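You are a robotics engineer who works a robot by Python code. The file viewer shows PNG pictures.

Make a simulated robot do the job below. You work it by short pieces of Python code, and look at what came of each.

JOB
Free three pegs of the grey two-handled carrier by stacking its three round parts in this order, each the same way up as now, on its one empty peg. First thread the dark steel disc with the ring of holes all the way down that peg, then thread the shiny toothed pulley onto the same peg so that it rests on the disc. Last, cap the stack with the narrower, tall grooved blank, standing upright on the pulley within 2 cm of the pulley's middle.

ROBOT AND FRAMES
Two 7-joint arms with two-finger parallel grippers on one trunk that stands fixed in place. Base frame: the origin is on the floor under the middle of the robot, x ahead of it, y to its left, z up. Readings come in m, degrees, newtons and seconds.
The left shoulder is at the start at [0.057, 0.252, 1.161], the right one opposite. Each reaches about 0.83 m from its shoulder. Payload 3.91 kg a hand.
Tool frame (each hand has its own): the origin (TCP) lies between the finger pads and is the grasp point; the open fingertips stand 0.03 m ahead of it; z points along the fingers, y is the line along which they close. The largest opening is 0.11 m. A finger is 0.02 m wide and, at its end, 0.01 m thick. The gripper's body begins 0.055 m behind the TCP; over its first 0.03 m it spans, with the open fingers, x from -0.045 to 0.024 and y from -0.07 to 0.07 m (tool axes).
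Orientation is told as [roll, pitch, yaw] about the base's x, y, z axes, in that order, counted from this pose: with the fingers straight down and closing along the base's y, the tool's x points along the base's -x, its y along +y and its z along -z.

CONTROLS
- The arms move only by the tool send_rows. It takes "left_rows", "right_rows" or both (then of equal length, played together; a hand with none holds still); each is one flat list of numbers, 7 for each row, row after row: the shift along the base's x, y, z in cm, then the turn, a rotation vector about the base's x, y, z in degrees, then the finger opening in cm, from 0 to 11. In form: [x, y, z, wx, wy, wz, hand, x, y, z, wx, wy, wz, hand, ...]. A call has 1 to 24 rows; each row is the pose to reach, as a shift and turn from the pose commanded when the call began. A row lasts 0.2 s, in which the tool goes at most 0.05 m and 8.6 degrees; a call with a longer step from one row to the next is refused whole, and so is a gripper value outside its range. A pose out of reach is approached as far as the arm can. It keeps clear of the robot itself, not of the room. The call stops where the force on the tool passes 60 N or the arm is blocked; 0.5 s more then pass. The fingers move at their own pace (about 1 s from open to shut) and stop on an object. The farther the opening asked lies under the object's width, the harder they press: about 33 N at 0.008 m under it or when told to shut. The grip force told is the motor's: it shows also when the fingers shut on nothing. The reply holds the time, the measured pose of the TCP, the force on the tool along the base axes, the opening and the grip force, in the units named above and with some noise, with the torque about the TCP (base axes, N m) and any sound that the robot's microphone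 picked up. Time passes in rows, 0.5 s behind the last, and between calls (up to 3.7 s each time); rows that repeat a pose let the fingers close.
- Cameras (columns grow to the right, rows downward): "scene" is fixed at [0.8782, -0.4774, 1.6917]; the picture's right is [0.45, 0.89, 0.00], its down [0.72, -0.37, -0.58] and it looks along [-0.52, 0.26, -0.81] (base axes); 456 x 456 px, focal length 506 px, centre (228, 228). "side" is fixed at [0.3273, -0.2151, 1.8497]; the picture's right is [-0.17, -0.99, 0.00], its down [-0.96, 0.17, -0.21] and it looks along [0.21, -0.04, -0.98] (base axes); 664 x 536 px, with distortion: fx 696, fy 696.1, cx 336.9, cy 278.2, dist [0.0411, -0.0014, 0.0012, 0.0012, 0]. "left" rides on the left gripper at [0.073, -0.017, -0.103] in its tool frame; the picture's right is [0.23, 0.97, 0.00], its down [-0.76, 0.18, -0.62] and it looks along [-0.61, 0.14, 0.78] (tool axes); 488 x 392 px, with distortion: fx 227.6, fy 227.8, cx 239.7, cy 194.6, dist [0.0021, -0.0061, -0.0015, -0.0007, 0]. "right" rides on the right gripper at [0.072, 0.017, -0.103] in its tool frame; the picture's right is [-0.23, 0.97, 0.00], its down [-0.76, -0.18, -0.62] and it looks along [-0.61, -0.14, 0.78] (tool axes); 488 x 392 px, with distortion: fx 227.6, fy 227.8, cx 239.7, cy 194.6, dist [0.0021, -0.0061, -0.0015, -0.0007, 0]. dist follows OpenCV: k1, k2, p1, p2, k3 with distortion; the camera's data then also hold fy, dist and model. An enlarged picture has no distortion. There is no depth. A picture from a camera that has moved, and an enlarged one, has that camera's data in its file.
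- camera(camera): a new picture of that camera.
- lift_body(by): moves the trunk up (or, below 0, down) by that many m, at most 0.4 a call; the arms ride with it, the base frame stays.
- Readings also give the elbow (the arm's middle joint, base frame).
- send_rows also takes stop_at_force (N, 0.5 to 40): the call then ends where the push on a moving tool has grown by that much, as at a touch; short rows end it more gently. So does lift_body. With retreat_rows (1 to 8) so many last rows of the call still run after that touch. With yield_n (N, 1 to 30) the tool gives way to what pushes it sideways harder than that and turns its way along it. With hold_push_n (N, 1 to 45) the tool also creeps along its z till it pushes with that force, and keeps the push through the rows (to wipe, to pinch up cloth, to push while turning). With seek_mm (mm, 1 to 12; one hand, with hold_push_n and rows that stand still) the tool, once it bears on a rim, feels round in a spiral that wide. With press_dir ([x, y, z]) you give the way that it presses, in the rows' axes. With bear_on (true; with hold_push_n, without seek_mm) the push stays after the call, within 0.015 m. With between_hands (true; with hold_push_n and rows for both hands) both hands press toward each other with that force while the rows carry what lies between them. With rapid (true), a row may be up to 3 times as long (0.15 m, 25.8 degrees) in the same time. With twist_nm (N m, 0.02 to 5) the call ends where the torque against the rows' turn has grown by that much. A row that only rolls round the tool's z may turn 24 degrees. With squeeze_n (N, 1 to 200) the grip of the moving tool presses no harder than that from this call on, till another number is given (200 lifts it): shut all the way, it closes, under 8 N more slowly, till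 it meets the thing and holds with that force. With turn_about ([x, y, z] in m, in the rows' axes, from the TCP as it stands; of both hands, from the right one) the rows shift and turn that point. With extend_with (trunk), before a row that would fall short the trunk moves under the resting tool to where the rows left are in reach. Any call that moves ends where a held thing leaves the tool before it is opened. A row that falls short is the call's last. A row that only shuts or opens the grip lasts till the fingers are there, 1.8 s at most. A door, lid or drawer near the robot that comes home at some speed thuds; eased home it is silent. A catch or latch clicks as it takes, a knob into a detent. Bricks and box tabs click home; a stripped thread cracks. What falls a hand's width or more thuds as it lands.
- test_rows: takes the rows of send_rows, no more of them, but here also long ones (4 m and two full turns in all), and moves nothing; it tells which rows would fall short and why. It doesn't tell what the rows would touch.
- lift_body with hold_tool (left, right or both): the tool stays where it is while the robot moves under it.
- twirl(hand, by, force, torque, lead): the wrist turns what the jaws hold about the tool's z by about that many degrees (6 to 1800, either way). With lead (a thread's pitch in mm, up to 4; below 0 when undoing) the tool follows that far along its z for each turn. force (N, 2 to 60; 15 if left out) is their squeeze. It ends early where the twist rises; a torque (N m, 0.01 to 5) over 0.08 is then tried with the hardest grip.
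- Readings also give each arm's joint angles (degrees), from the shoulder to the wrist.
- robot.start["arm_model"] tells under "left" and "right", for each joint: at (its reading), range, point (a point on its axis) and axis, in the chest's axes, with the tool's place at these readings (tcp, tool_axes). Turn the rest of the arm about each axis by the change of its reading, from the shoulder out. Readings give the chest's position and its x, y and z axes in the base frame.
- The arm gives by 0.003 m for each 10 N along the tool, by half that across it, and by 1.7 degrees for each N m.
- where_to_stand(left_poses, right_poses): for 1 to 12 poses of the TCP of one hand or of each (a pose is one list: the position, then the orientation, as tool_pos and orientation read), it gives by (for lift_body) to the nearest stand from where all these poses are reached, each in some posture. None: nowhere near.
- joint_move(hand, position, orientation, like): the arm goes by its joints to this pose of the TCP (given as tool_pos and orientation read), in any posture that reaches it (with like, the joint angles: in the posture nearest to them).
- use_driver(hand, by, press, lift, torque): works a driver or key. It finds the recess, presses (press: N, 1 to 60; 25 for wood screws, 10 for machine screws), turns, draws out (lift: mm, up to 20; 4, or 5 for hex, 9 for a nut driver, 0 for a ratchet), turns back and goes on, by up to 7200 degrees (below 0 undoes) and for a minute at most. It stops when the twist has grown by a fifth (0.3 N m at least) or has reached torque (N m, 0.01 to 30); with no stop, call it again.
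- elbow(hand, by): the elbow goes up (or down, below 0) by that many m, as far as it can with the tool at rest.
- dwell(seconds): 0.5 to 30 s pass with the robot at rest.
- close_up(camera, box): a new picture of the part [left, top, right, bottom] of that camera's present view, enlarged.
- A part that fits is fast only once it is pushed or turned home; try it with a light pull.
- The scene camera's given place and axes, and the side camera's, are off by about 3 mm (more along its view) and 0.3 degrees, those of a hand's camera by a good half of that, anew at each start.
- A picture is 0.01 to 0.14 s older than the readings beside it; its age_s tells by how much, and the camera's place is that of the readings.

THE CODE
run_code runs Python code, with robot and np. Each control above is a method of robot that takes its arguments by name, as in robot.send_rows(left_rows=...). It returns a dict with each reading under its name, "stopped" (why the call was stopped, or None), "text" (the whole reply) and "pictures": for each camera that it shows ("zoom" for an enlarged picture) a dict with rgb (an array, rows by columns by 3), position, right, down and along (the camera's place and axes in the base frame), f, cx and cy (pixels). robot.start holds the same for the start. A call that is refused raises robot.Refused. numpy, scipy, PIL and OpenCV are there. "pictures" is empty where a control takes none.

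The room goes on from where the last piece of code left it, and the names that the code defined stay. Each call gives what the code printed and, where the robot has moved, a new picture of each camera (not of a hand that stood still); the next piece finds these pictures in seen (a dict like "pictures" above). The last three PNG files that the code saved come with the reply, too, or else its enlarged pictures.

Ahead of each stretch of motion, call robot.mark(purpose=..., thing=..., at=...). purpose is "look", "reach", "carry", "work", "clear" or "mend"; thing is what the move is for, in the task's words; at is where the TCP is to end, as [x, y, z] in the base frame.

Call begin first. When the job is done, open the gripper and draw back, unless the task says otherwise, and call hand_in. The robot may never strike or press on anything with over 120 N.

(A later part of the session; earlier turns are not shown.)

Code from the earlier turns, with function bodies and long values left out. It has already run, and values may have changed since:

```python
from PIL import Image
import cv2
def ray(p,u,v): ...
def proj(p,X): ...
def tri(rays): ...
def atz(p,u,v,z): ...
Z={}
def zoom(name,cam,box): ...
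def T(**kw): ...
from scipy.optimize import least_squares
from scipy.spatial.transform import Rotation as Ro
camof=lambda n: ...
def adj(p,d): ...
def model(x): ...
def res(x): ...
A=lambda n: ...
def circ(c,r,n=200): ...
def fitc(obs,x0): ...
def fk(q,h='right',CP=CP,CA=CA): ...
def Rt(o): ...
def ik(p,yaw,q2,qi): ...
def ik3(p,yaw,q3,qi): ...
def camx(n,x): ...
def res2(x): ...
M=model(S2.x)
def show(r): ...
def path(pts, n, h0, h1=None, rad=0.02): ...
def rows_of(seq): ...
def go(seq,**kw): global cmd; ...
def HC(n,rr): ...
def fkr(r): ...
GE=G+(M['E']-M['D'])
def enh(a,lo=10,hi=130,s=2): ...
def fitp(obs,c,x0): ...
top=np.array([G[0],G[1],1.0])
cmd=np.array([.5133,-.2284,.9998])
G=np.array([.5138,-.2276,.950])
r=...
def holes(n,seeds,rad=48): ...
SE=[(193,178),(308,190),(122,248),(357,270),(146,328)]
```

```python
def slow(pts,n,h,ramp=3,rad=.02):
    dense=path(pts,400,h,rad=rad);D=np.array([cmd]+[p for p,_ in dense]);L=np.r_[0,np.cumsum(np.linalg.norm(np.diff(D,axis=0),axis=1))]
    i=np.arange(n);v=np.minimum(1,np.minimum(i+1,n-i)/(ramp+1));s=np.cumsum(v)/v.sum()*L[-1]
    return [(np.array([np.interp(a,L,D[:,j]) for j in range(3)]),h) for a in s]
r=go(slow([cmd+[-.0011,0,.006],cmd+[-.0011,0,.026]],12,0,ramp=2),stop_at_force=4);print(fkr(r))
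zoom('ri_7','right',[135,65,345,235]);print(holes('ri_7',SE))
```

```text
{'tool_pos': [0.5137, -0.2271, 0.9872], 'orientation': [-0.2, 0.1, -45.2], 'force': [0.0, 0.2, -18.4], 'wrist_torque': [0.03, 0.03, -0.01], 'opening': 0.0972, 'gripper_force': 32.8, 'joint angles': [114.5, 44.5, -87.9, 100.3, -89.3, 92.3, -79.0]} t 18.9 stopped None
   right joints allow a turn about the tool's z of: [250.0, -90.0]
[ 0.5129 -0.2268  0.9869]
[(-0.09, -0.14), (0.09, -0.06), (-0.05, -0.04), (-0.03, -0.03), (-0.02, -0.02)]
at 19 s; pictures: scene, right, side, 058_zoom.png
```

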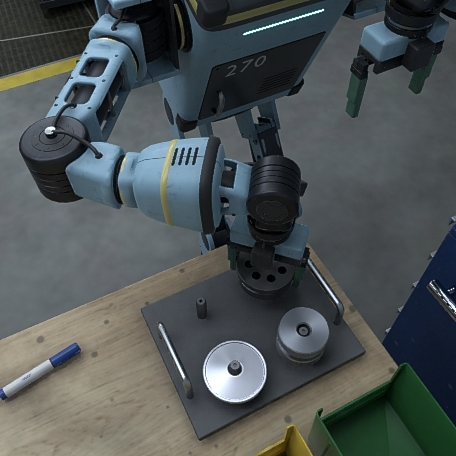

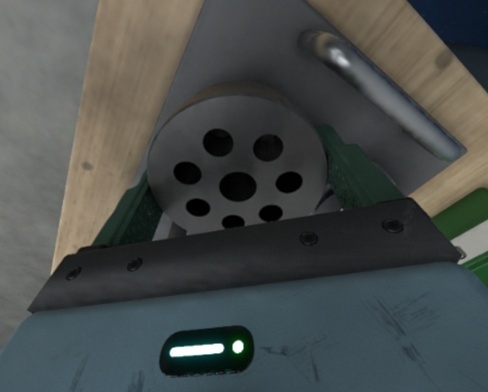

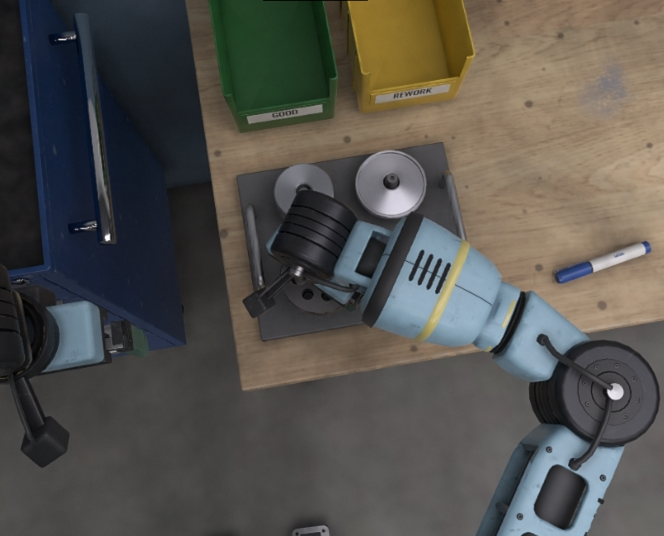

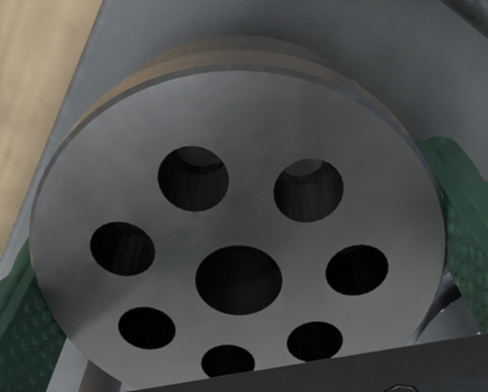

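```python
r=go(slow([cmd+[0,0,.029]],12,0,ramp=2),stop_at_force=4);print(fkr(r))
zoom('ri_8','right',[135,65,345,235]);h=holes('ri_8',SE);print(h)
if not r['stopped'] and np.abs(h).max()<1.5:
    r=go(slow([cmd+[.0004,-.1200,0]],22,0,ramp=5));print(fkr(r));r9=r
    zoom('ri_9','right',[135,65,345,235]);print(holes('ri_9',SE))
    zoom('sc_9','scene',[140,215,260,335]);zoom('le_9','left',[0,50,130,154])
```

```text
{'tool_pos': [0.5144, -0.2273, 1.0157], 'orientation': [-0.2, 0.1, -45.2], 'force': [0.3, 0.3, -18.0], 'wrist_torque': [-0.03, -0.01, -0.01], 'opening': 0.0972, 'gripper_force': 32.9, 'joint angles': [117.3, 44.3, -86.5, 99.8, -86.8, 95.2, -79.1]} t 21.8 stopped None
   right joints allow a turn about the tool's z of: [250.0, -90.0]
[ 0.5132 -0.2271  1.0169]
[(-0.09, -0.14), (0.13, -0.06), (-0.04, -0.02), (-0.02, -0.02), (-0.01, -0.01)]
{'tool_pos': [0.5148, -0.3466, 1.0148], 'orientation': [-0.2, 0.1, -45.2], 'force': [-0.2, -0.4, -18.2], 'wrist_torque': [0.0, -0.03, -0.03], 'opening': 0.0972, 'gripper_force': 33.1, 'joint angles': [117.4, 57.9, -86.9, 97.4, -87.5, 95.6, -95.1]} t 26.5 stopped None
   right joints allow a turn about the tool's z of: [260.0, -70.0]
[ 0.5135 -0.3461  1.0159]
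[(-0.15, -0.15), (0.11, 0.01), (-0.19, -0.04), (-0.04, -0.06), (0.02, -0.02)]
at 27 s; pictures: scene, right, side, 063_zoom.png, 064_zoom.png, 065_zoom.png
```

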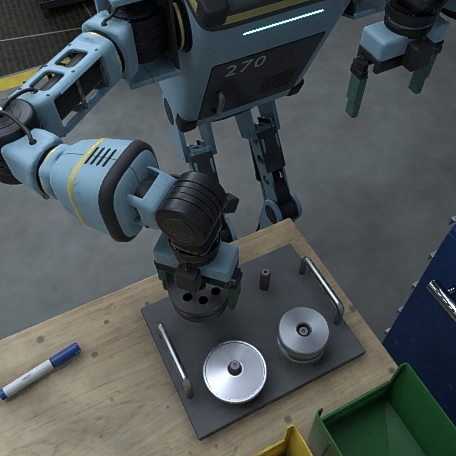

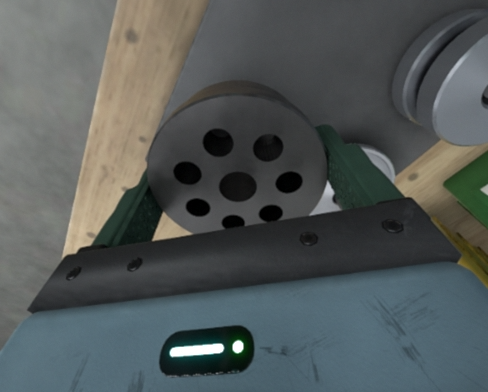

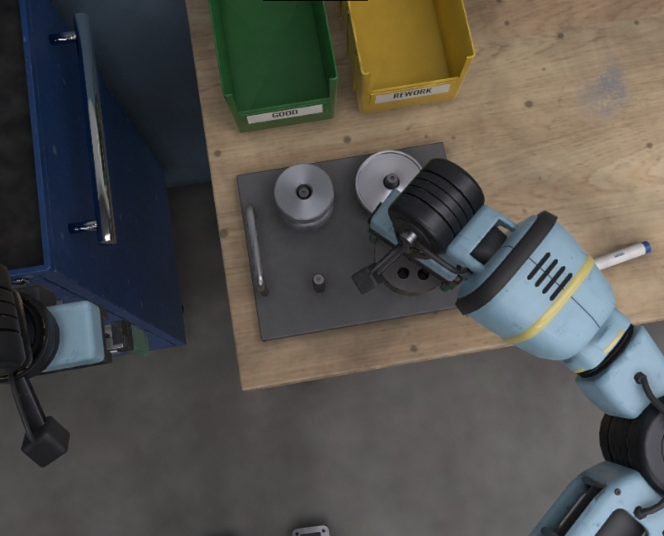

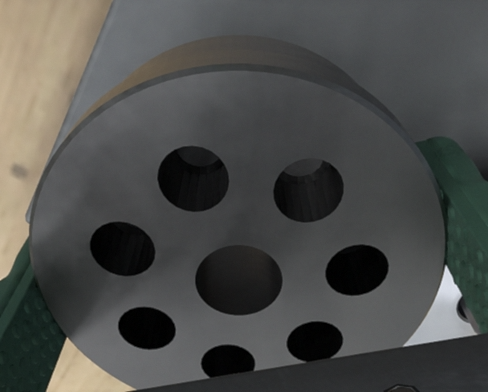

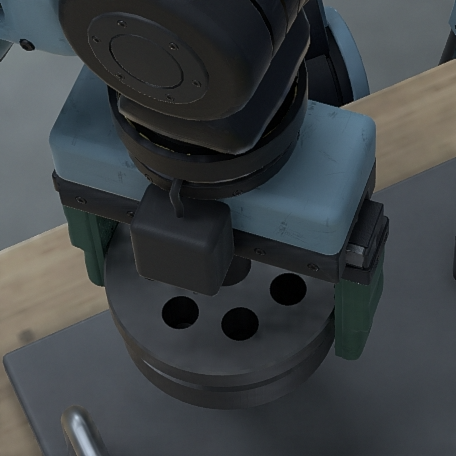

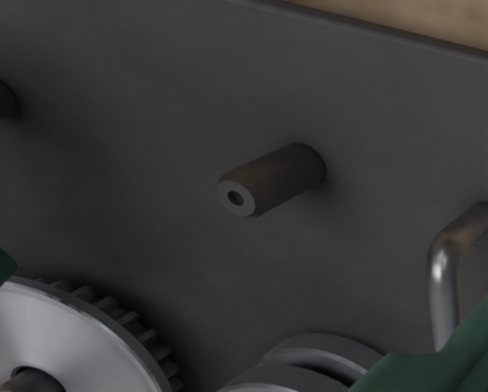

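```python
zoom('si_9','side',[360,220,471,310]);zoom('sc_9b','scene',[162,255,238,331])
Image.fromarray(enh(Z['si_9']['rgb'],5,110,1)).save('a.png');Image.fromarray(enh(Z['sc_9b']['rgb'],5,110,1)).save('b.png')
```

```text
at 27 s; pictures: a.png, b.png
```

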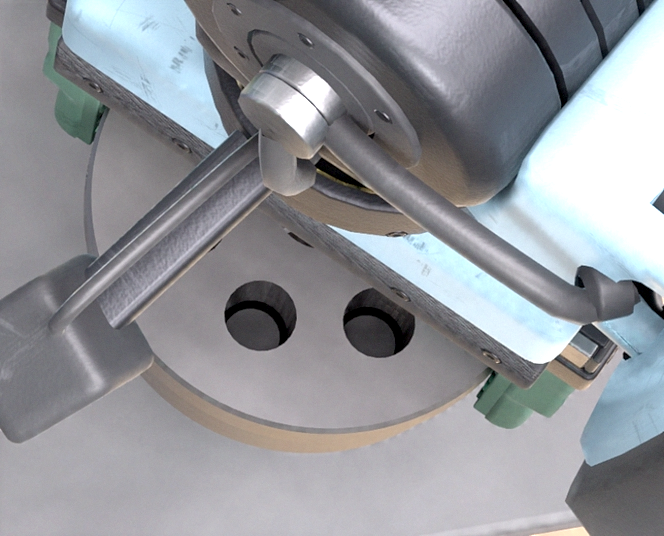

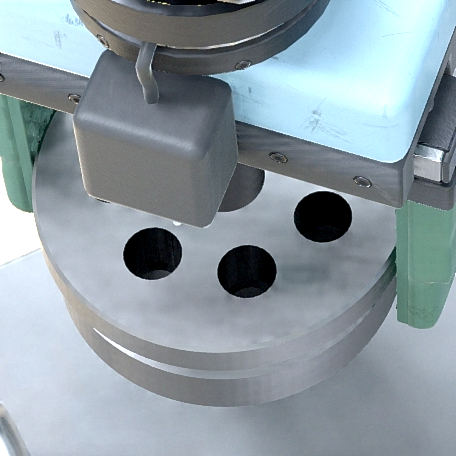

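```python
pairs=[('si_d',(265.5,370.5),'si_9',(260.5,315.5)),('si_d',(376.5,376.5),'si_9',(379,322.5)),('sc_d',(172,273),'sc_9b',(152.7,253.5)),('sc_d',(258.5,288.5),'sc_9b',(247.2,271)),('sc_d',(322.5,239.5),'sc_9b',(323,216.8))]
def f(x):
    r=[]
    for a,uv,b,uv2 in pairs:
        X=atz(A(a),*uv,.9553)-M['D'];X=Ro.from_rotvec([0,0,x[3]]).apply(X)+M['E']+x[:3]
        r+=list(proj(A(b),X)[0]-uv2)
    return r
s=least_squares(f,[0,0,.066,0],x_scale=1e-3);print(s.x,s.fun)
```

```text
[ 0.0005 -0.0001  0.0643 -0.0008] [-0.276   0.2211 -0.1345 -0.321  -0.1189  0.2722 -0.1947  0.3062 -0.2055 -0.5807]
at 27 s; pictures: none, as the robot has not moved
```

```python
print(cmd)
r=go(slow([cmd+[-.0005,0,-.008],cmd+[-.0005,0,-.071]],22,0,ramp=3),stop_at_force=12);print(fkr(r));r10=r
zoom('ri_10','right',[135,65,345,235]);print(holes('ri_10',SE))
```

```text
[ 0.5131 -0.3476  1.015 ]
{'tool_pos': [0.5138, -0.3481, 0.9497], 'orientation': [0.0, 0.0, -45.1], 'force': [-0.6, 0.4, -15.9], 'wrist_torque': [0.01, -0.11, -0.01], 'opening': 0.0972, 'gripper_force': 33.2, 'joint angles': [111.2, 58.3, -89.6, 97.9, -91.9, 88.1, -95.2]} t 31.6 stopped stopped in row 22 (right hand): the force on the tool changed by as much as was asked; the commanded pose now lies on the row's line, as far along as the tool got
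   right joints allow a turn about the tool's z of: [260.0, -70.0]
   stopped in row 22 (right hand): the force on the tool changed by as much as was asked; the commanded pose now lies on the row's line, as far along as the tool got
[ 0.5131 -0.3468  0.9507]
[(-0.04, -0.12), (0.06, -0.0), (-0.1, -0.04), (-0.01, -0.08), (0.05, -0.06)]
at 32 s; pictures: scene, right, side, 070_zoom.png
```

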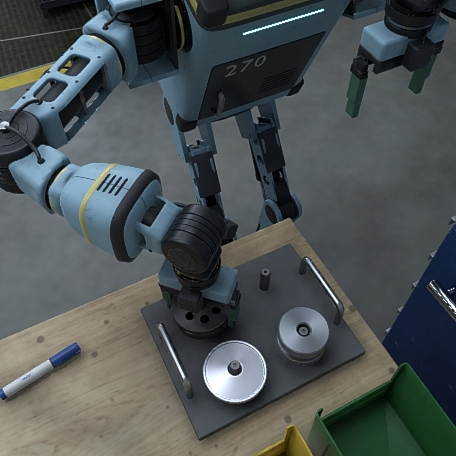

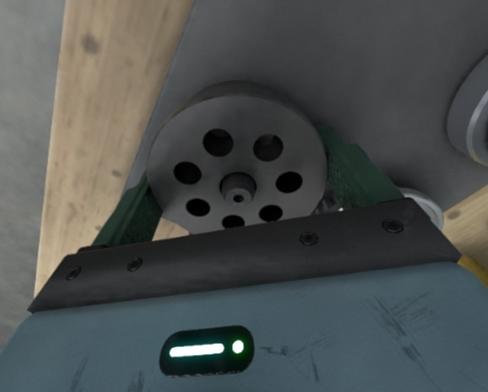

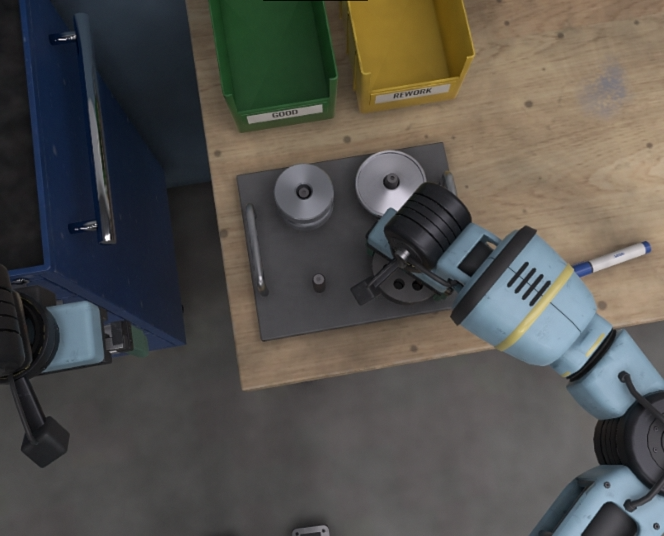

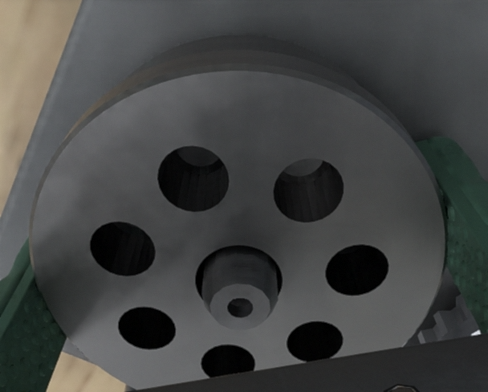

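```python
cmd=np.array([.5126,-.3476,.9502])
robot.mark(purpose='clear',thing='dark steel disc with the ring of holes',at=cmd.tolist())
r=go([(cmd.copy(),11)])
GP=np.array([.6327,-.3472,.950])
if r['right_opening']>.108:
    robot.mark(purpose='reach',thing='shiny toothed pulley',at=GP.tolist())
    r=go(path([[cmd[0],cmd[1],1.022],[GP[0],GP[1],1.022],[GP[0],GP[1],1.000]],14,11,rad=.025));r11=r;print(fkr(r))
    zoom('ri_11','right',[135,45,345,215]);zoom('sc_11','scene',[162,270,238,346])
```

```text
{'tool_pos': [0.5139, -0.3477, 0.9495], 'orientation': [0.1, -0.1, -45.2], 'force': [-0.3, -1.1, 0.0], 'mean force': [-0.12, 0.1, -1.95], 'wrist_torque': [-0.01, -0.02, -0.05], 'opening': 0.1099, 'gripper_force': 0.1, 'joint angles': [111.1, 58.2, -89.5, 97.7, -92.0, 88.0, -95.2]} t 33.1 stopped None
   right joints allow a turn about the tool's z of: [260.0, -70.0]
{'tool_pos': [0.6337, -0.3461, 1.0013], 'orientation': [0.1, -0.1, -45.2], 'force': [0.4, -0.1, -0.2], 'wrist_torque': [-0.03, -0.01, -0.03], 'opening': 0.1099, 'gripper_force': 0.1, 'joint angles': [115.0, 38.0, -86.0, 60.0, -91.7, 94.1, -112.9]} t 36.2 stopped None
   right joints allow a turn about the tool's z of: [280.0, -60.0]
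[ 0.633  -0.3463  0.9994]
at 36 s; pictures: scene, right, side, 074_zoom.png, 075_zoom.png
```

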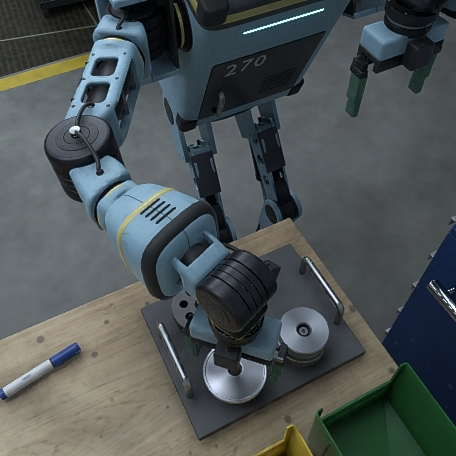

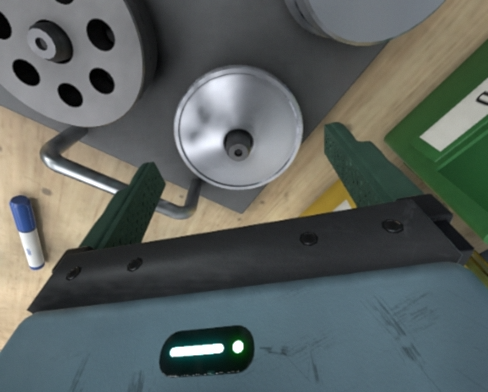

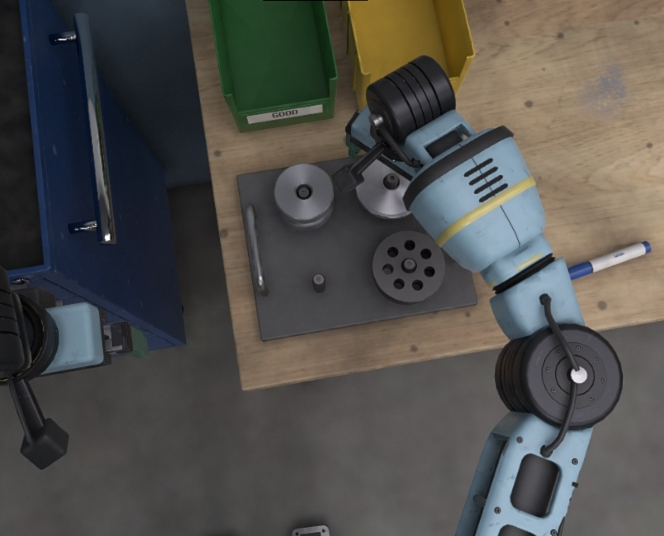

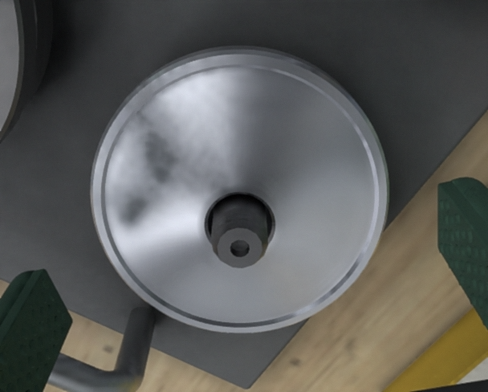

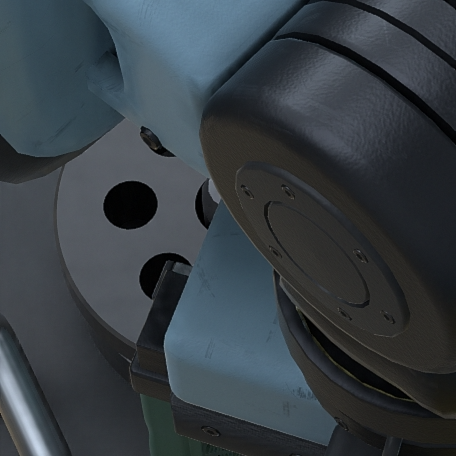

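```python
p=HC('ri_11',r11);print(atz(p,239.5,248,.9653),Z['ri_11']['position'])
GP=np.array([.6325,-.3475,.950])
r=go(path([GP],6,11));print(fkr(r))
if not r['stopped'] and np.linalg.norm(r['right_force'])<4:
    r=go([(GP,0)]);r12=r
    zoom('ri_12','right',[135,65,345,235])
    robot.mark(purpose='carry',thing='shiny toothed pulley',at=[.513,-.3472,.990])
    r=go(slow([GP+[0,0,.024]],10,0,ramp=2));r13=r;print(fkr(r))
    zoom('ri_13','right',[135,65,345,235])
```

```text
[ 0.6349 -0.3457  0.9653] [ 0.5948 -0.2824  1.1046]
{'tool_pos': [0.6321, -0.3465, 0.9505], 'orientation': [0.2, 0.0, -45.1], 'force': [0.6, 0.3, 0.2], 'wrist_torque': [-0.01, 0.01, -0.01], 'opening': 0.1099, 'gripper_force': 0.2, 'joint angles': [111.7, 38.4, -89.1, 60.6, -91.5, 88.2, -112.6]} t 38.0 stopped None
   right joints allow a turn about the tool's z of: [280.0, -60.0]
[ 0.6325 -0.3474  0.9513]
{'tool_pos': [0.6322, -0.3464, 0.9505], 'orientation': [0.2, 0.0, -45.1], 'force': [-0.6, -0.4, 0.4], 'mean force': [0.31, 0.13, 0.03], 'wrist_torque': [0.09, -0.1, -0.01], 'opening': 0.0971, 'gripper_force': 33.0, 'joint angles': [111.7, 38.4, -89.1, 60.7, -91.5, 88.2, -112.6]} t 38.9 stopped None
   right joints allow a turn about the tool's z of: [280.0, -60.0]
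{'tool_pos': [0.6336, -0.3458, 0.9736], 'orientation': [0.3, 0.0, -45.1], 'force': [0.0, 0.7, -4.6], 'wrist_torque': [0.0, 0.02, 0.05], 'opening': 0.0971, 'gripper_force': 33.1, 'joint angles': [113.8, 38.4, -88.5, 60.6, -91.0, 90.7, -112.6]} t 41.2 stopped None
   right joints allow a turn about the tool's z of: [280.0, -60.0]
[ 0.6331 -0.3476  0.9751]
at 41 s; pictures: scene, right, side, 079_zoom.png, 081_zoom.png
```

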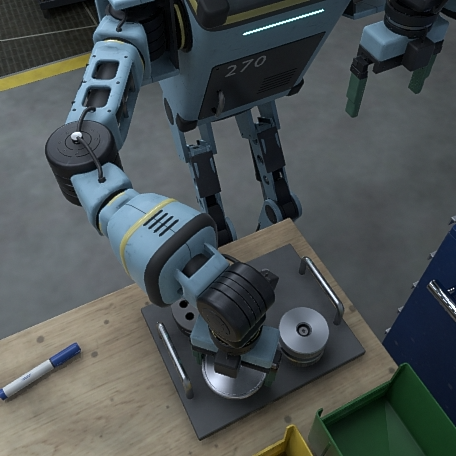

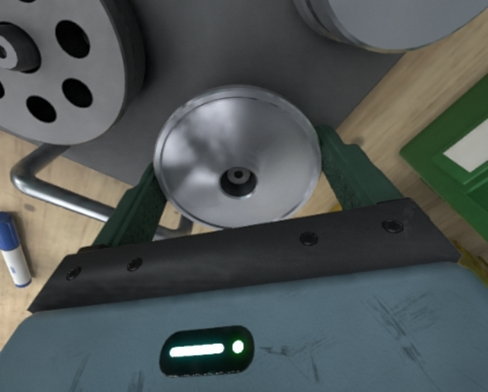

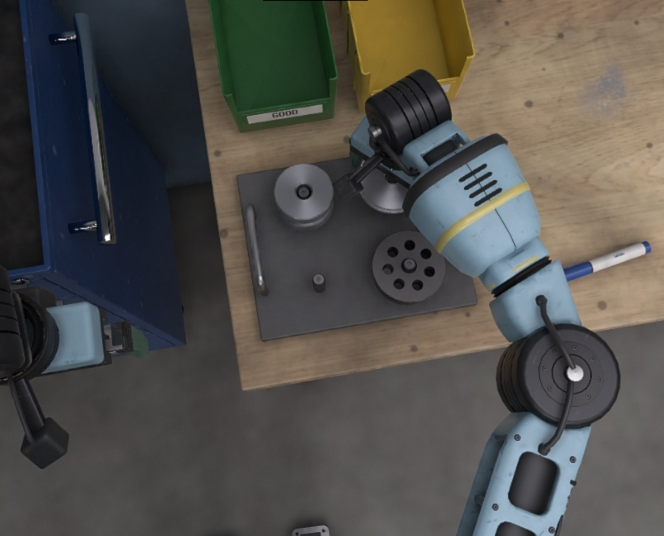

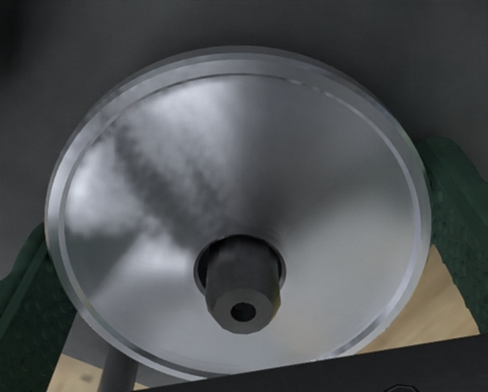

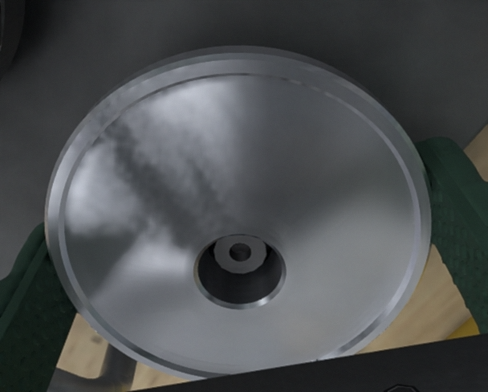

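```python
r=go(slow([[cmd[0],cmd[1],1.018],[.5126,-.3472,1.018]],24,0,ramp=5,rad=.008));r14=r;print(fkr(r))
zoom('ri_14','right',[135,65,345,235]);zoom('si_14','side',[360,220,471,310]);zoom('sc_14','scene',[162,255,238,331])
```

```text
{'tool_pos': [0.5135, -0.3472, 1.0183], 'orientation': [0.3, 0.0, -45.1], 'force': [-1.2, 0.5, -4.8], 'wrist_torque': [0.01, -0.01, 0.0], 'opening': 0.0971, 'gripper_force': 33.1, 'joint angles': [116.5, 58.1, -85.0, 97.5, -88.0, 96.4, -95.3]} t 46.2 stopped None
   right joints allow a turn about the tool's z of: [260.0, -70.0]
[ 0.5133 -0.3477  1.0199]
at 46 s; pictures: scene, right, side, 084_zoom.png, 085_zoom.png, 086_zoom.png
```

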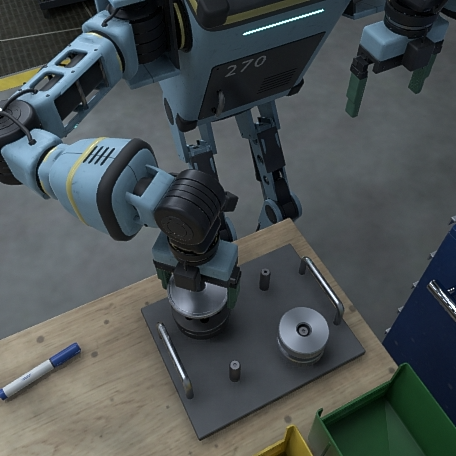

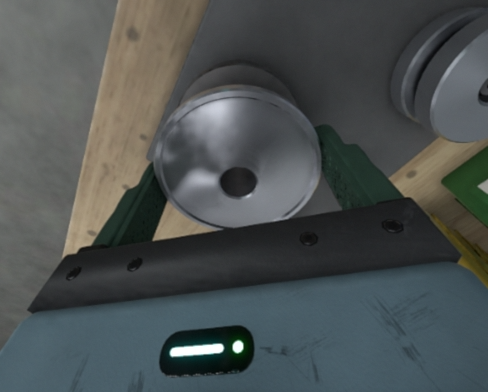

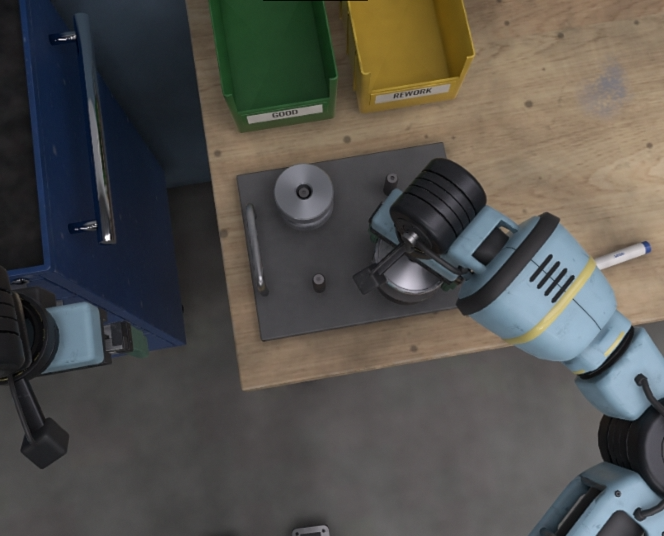

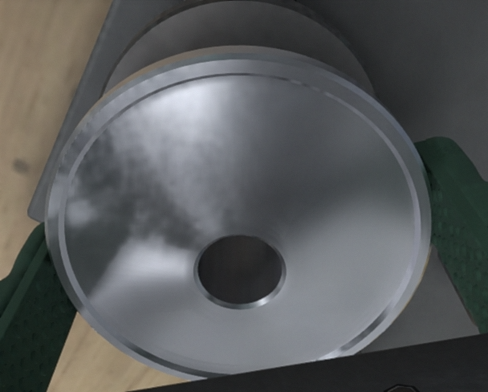

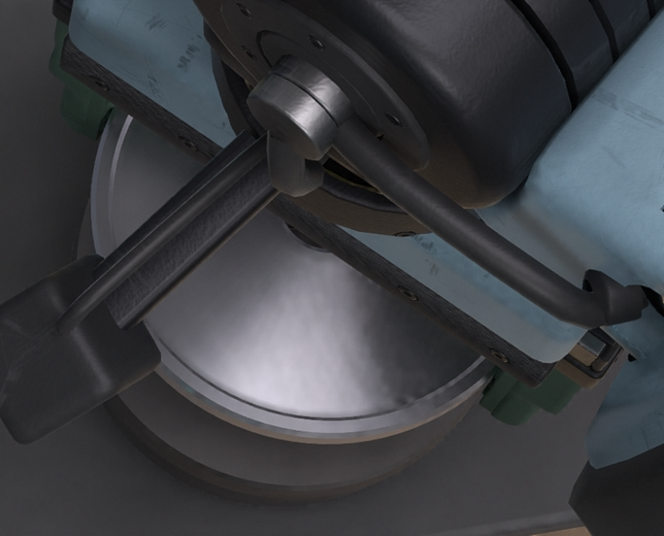

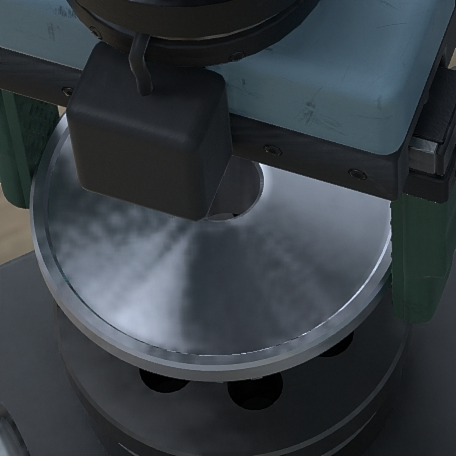

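```python
print(fitc([(A('si_14'),[(90,200),(93,170),(325,439),(175,374),(450,402)]),(A('sc_14'),[(29,205),(215,372),(60,297),(350,320)])],[.513,-.347,1.01,.048]))
def ov(n,circles,s=2):
    im=cv2.resize(Z[n]['rgb'],None,fx=s,fy=s,interpolation=cv2.INTER_CUBIC).copy()
    for c,rad in circles:
        for u,v in proj(A(n),circ(c,rad,70)): cv2.circle(im,(int(round((u+.5)*s-.5)),int(round((v+.5)*s-.5))),1,(255,0,0),-1)
    return im
cs=[([.5134,-.3469,.9424+.068],.0488),([.5134,-.3469,.9507+.068],.0114),([.5134,-.3469,.9544],.0487)]
Image.fromarray(ov('si_14',cs)).save('a.png');Image.fromarray(ov('sc_14',cs)).save('b.png')
```

```text
(array([ 0.5146, -0.3486,  1.0116,  0.0488]), np.float64(0.0007973162184500698))
at 46 s; pictures: a.png, b.png
```

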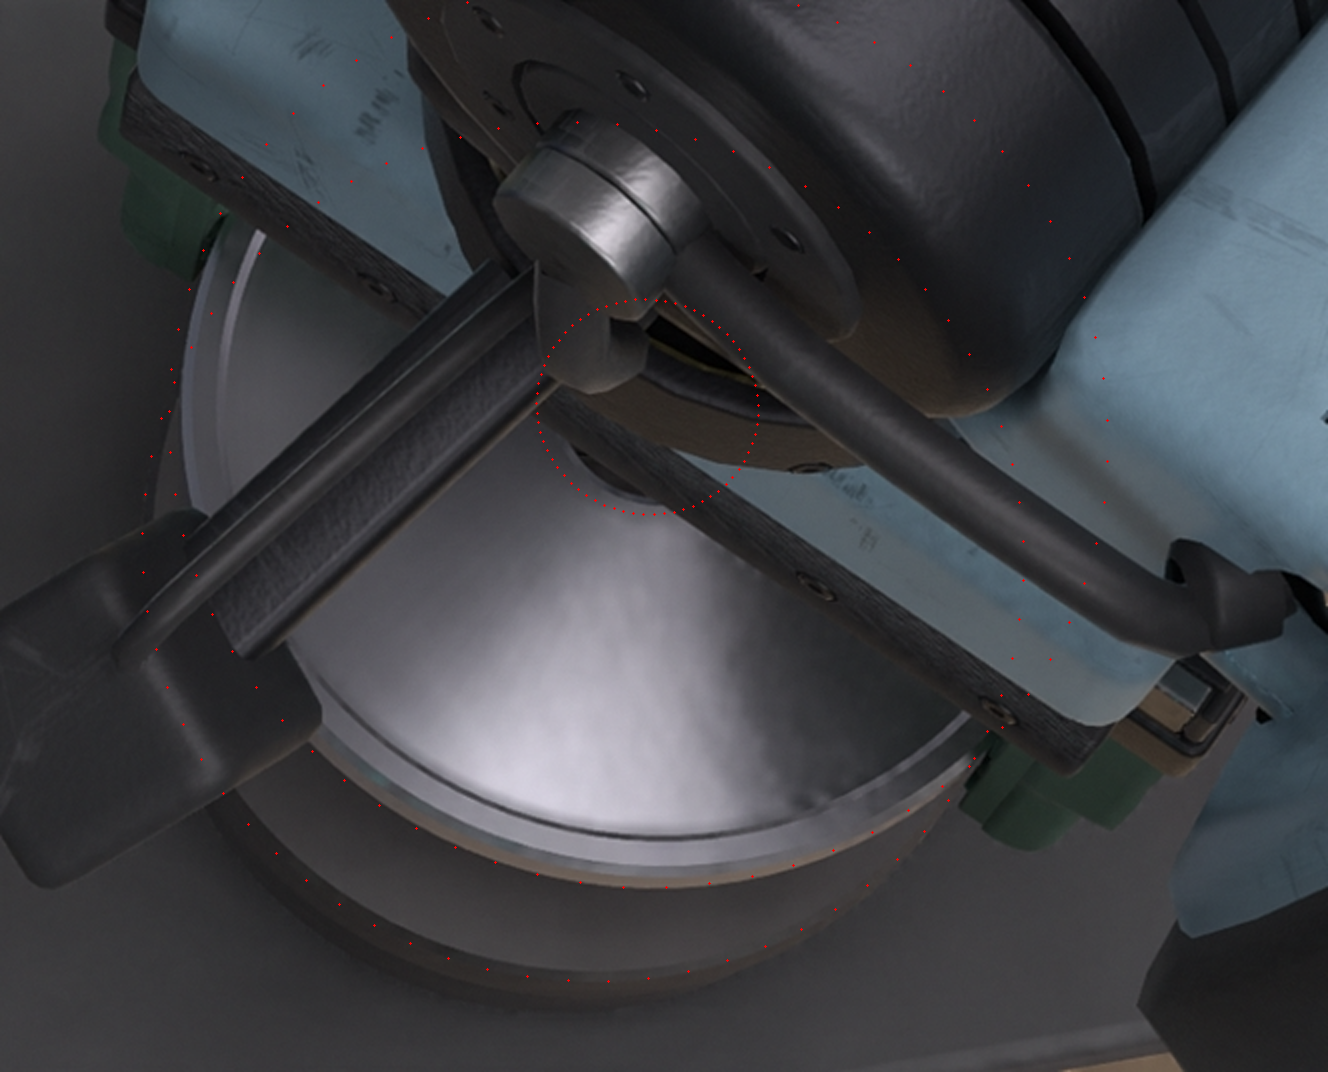

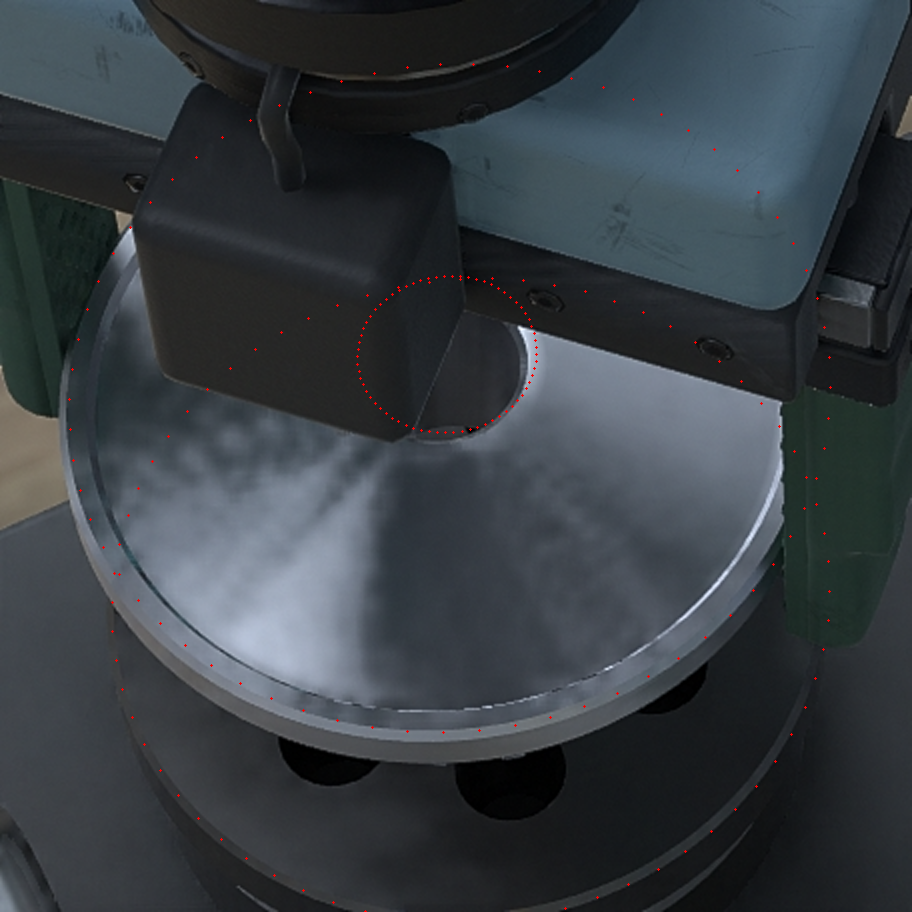

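```python
c0=cmd+[-.0011,.0016,0]
r=go(slow([c0+[0,0,-.007],c0+[0,0,-.036]],13,0,ramp=2),stop_at_force=5);print(fkr(r));r15=r
zoom('ri_15','right',[135,65,345,235]);zoom('si_15','side',[360,220,471,310]);zoom('sc_15','scene',[162,265,238,341])
```

```text
{'tool_pos': [0.5129, -0.3452, 0.9894], 'orientation': [0.2, 0.0, -45.1], 'force': [0.7, -0.8, -4.1], 'wrist_torque': [0.0, 0.0, 0.01], 'opening': 0.0971, 'gripper_force': 33.3, 'joint angles': [113.9, 58.2, -87.1, 98.1, -89.8, 92.6, -94.9]} t 49.1 stopped stopped in row 12 (right hand): the force on the tool changed by as much as was asked; the commanded pose now lies on the row's line, as far along as the tool got
   right joints allow a turn about the tool's z of: [260.0, -70.0]
   stopped in row 12 (right hand): the force on the tool changed by as much as was asked; the commanded pose now lies on the row's line, as far along as the tool got
[ 0.5131 -0.3459  0.9899]
at 49 s; pictures: scene, right, side, 089_zoom.png, 090_zoom.png, 091_zoom.png
```

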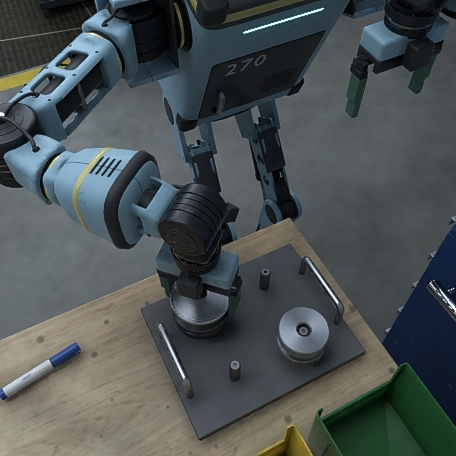

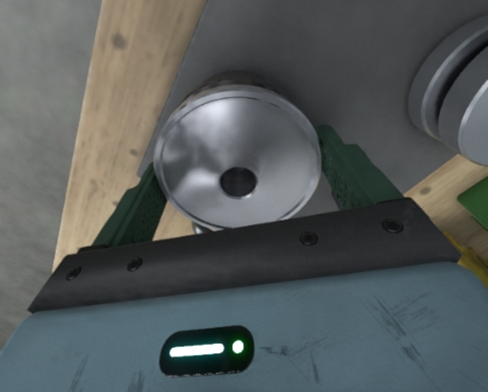

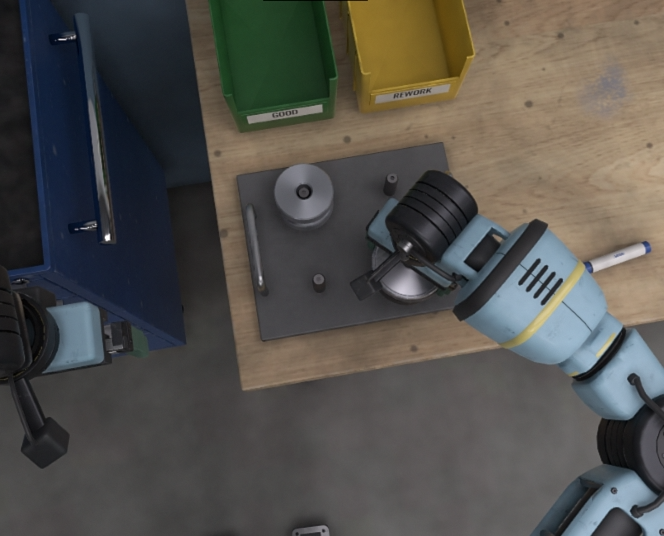

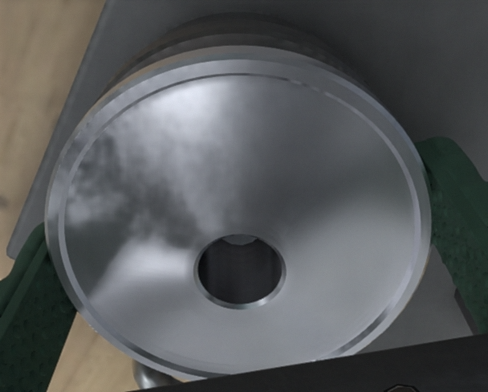

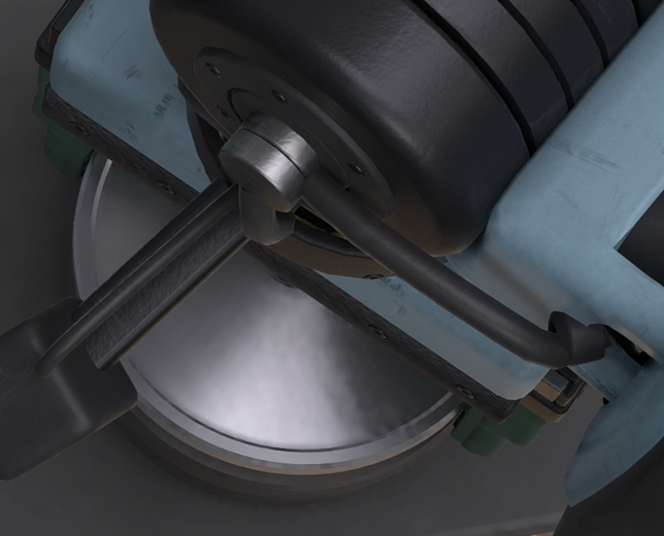

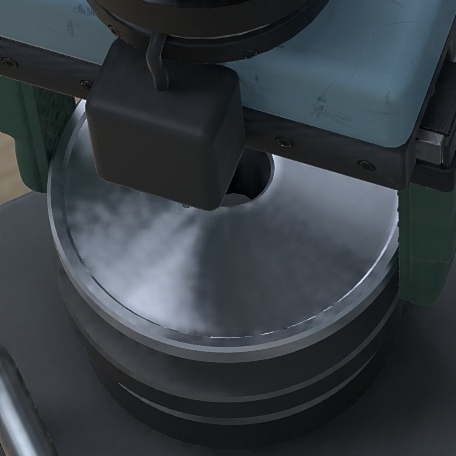

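```python
cmd=np.array([c0[0],c0[1],.9897])
robot.mark(purpose='clear',thing='shiny toothed pulley',at=cmd.tolist())
r=go([(cmd.copy(),11)])
GB=np.array([.6322,-.2276,.953])
if r['right_opening']>.108:
    robot.mark(purpose='reach',thing='tall grooved blank',at=GB.tolist())
    r=go(path([[cmd[0],cmd[1],1.046],[GB[0],GB[1],1.046],[GB[0],GB[1],1.012]],15,11,rad=.025));r16=r;print(fkr(r))
    zoom('ri_16','right',[135,45,345,215]);zoom('si_16','side',[355,220,466,310])
```

```text
{'tool_pos': [0.513, -0.3452, 0.9896], 'orientation': [0.3, 0.0, -45.1], 'force': [-0.4, -0.2, 0.3], 'mean force': [-0.26, 0.16, -0.71], 'wrist_torque': [0.0, 0.01, -0.03], 'opening': 0.11, 'gripper_force': 0.0, 'joint angles': [113.9, 58.2, -87.1, 98.1, -89.8, 92.6, -95.0]} t 49.7 stopped None
   right joints allow a turn about the tool's z of: [260.0, -70.0]
{'tool_pos': [0.6328, -0.2262, 1.0113], 'orientation': [0.2, 0.0, -45.1], 'force': [0.1, -0.4, 0.1], 'wrist_torque': [-0.01, 0.02, 0.02], 'opening': 0.11, 'gripper_force': 0.0, 'joint angles': [115.6, 27.5, -85.5, 62.8, -91.3, 95.1, -99.6]} t 53.2 stopped None
   right joints allow a turn about the tool's z of: [270.0, -70.0]
[ 0.6335 -0.2274  1.0124]
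at 53 s; pictures: scene, right, side, 095_zoom.png, 096_zoom.png
```

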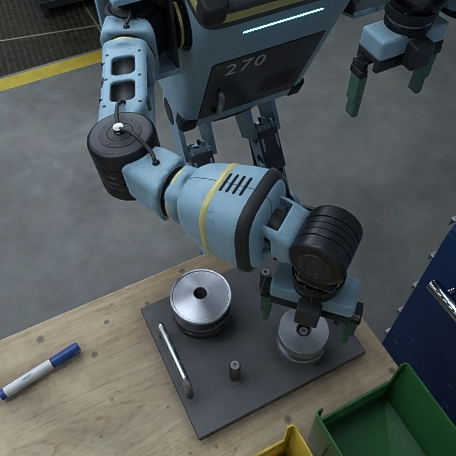

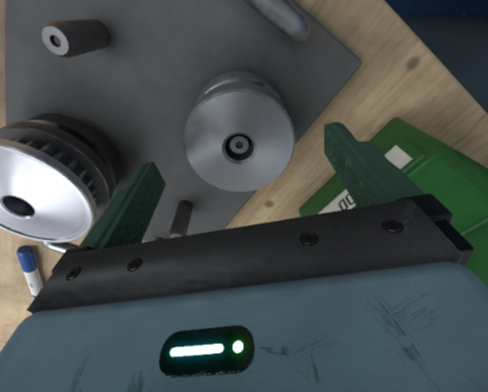

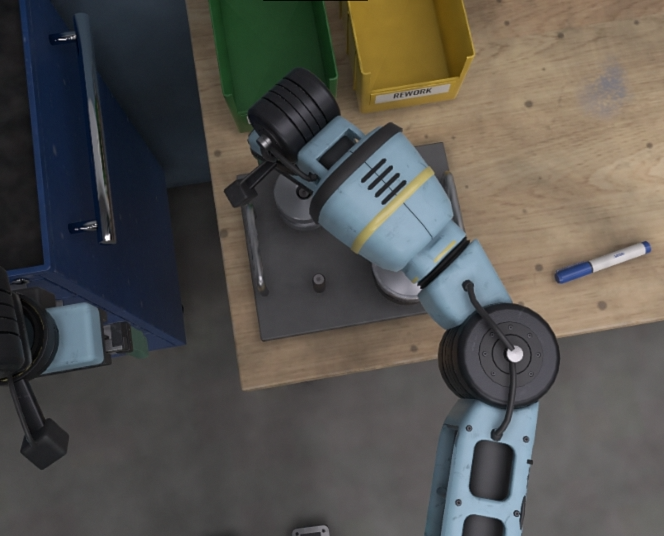

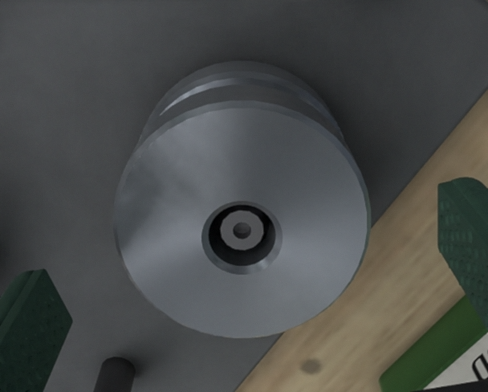

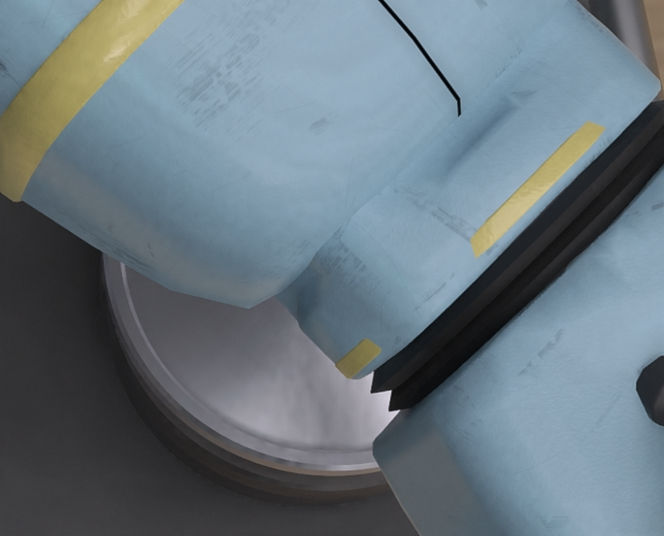

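```python
zoom('sc_16','scene',[162,265,238,341])
p=HC('ri_16',r16);print(atz(p,242,230.5,.9653),Z['ri_16']['position'])
GB=np.array([.6327,-.2274,.953])
r=go(path([GB],7,11,9.6));print(fkr(r))
if not r['stopped'] and np.linalg.norm(r['right_force'])<4:
    r=go([(GB,0)]);r17=r
    zoom('ri_17','right',[135,85,345,255])
    robot.mark(purpose='carry',thing='tall grooved blank',at=[.5128,-.3468,1.029])
    r=go(slow([GB+[0,0,.024]],11,0,ramp=3));r18=r;print(fkr(r))
    zoom('ri_18','right',[135,85,345,255])
```

```text
[ 0.634  -0.2261  0.9653] [ 0.5934 -0.1643  1.1142]
{'tool_pos': [0.6335, -0.2263, 0.9532], 'orientation': [0.1, 0.1, -45.1], 'force': [-0.1, 0.4, 0.4], 'wrist_torque': [0.02, 0.03, -0.02], 'opening': 0.0951, 'gripper_force': 0.0, 'joint angles': [111.5, 27.7, -88.7, 63.1, -92.1, 89.0, -99.5]} t 55.2 stopped None
   right joints allow a turn about the tool's z of: [270.0, -70.0]
[ 0.6332 -0.2272  0.9538]
{'tool_pos': [0.6329, -0.2268, 0.952], 'orientation': [0.1, 0.1, -45.1], 'force': [2.2, -0.7, -0.8], 'mean force': [0.23, 0.0, 0.13], 'wrist_torque': [0.11, 0.1, -0.04], 'opening': 0.0786, 'gripper_force': 33.5, 'joint angles': [111.4, 27.6, -88.7, 63.0, -92.2, 89.0, -99.5]} t 56.2 stopped None
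   right joints allow a turn about the tool's z of: [270.0, -70.0]
{'tool_pos': [0.6341, -0.2281, 0.9776], 'orientation': [0.1, 0.1, -45.1], 'force': [-0.2, 0.4, -6.5], 'wrist_torque': [0.0, -0.02, -0.01], 'opening': 0.0786, 'gripper_force': 32.9, 'joint angles': [113.6, 27.7, -87.9, 63.1, -91.2, 91.4, -99.6]} t 58.7 stopped None
   right joints allow a turn about the tool's z of: [270.0, -70.0]
[ 0.6338 -0.2273  0.9786]
at 59 s; pictures: scene, right, side, 098_zoom.png, 101_zoom.png, 103_zoom.png
```

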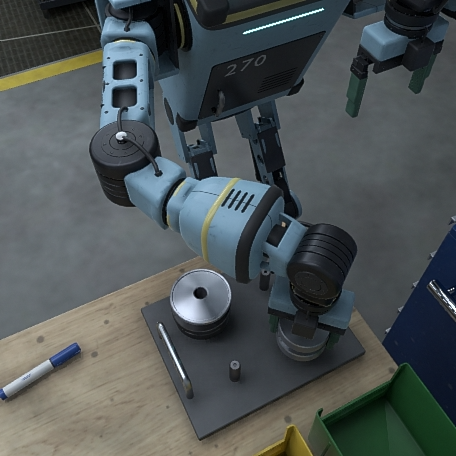

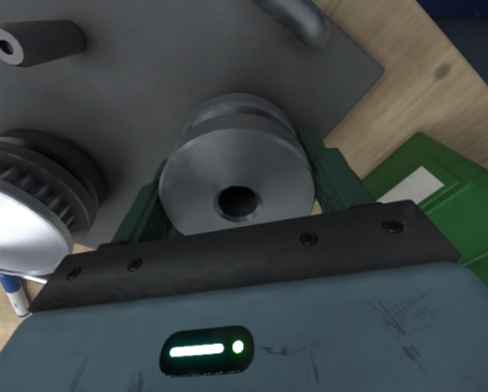

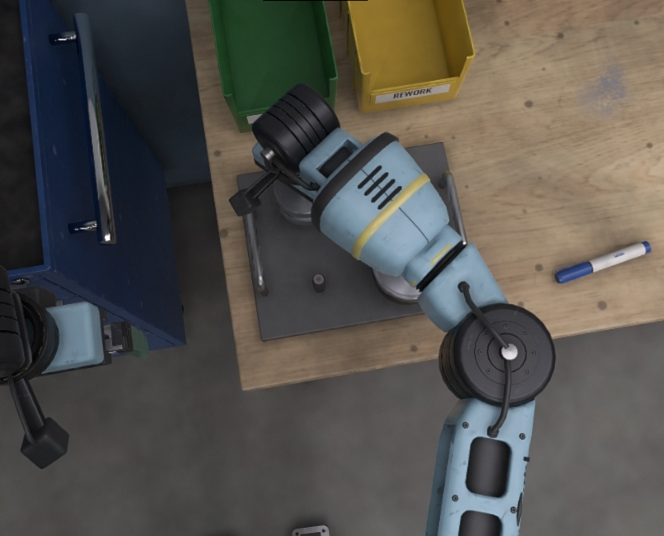

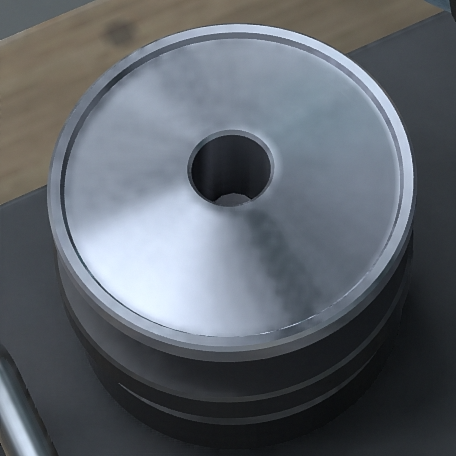

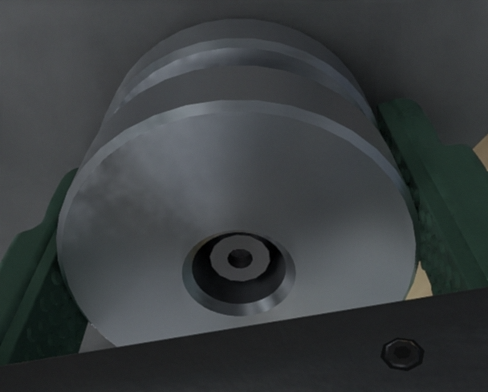

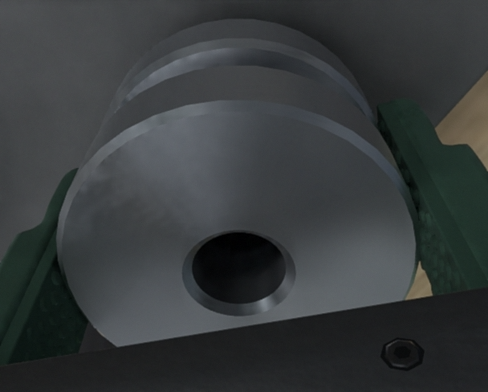

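```python
PC=atz(A('sc_16'),231,168.5,.9897);print('pulley centre',PC)
def prof(pts,v,h,rad=.02):
    dense=path(pts,400,h,rad=rad);D=np.array([cmd]+[p for p,_ in dense]);L=np.r_[0,np.cumsum(np.linalg.norm(np.diff(D,axis=0),axis=1))]
    s=np.cumsum(v)/np.sum(v)*L[-1]
    return [(np.array([np.interp(a,L,D[:,j]) for j in range(3)]),h) for a in s]
tg=np.array([PC[0]-.0008,PC[1]+.0003,1.044])
r=go(prof([[cmd[0]-.0004,cmd[1],1.044],tg],[2,4,5,5,5,5,6,8,11,13,15,16,16,16,16,16,15,14,12,10,8,5,3,1.5],0,rad=.022));r19=r;print(fkr(r))
zoom('ri_19','right',[135,85,345,255]);zoom('si_19','side',[360,215,471,305]);zoom('sc_19','scene',[162,250,238,326])
```

```text
pulley centre [ 0.5128 -0.346   0.9897]
{'tool_pos': [0.5128, -0.3453, 1.0429], 'orientation': [0.1, 0.1, -45.1], 'force': [0.0, -0.1, -6.1], 'wrist_torque': [0.01, 0.01, 0.0], 'opening': 0.0786, 'gripper_force': 32.6, 'joint angles': [117.9, 57.3, -83.2, 96.8, -86.8, 99.6, -95.0]} t 63.7 stopped None
   right joints allow a turn about the tool's z of: [260.0, -70.0]
[ 0.5132 -0.3457  1.0436]
at 64 s; pictures: scene, right, side, 106_zoom.png, 107_zoom.png, 108_zoom.png
```

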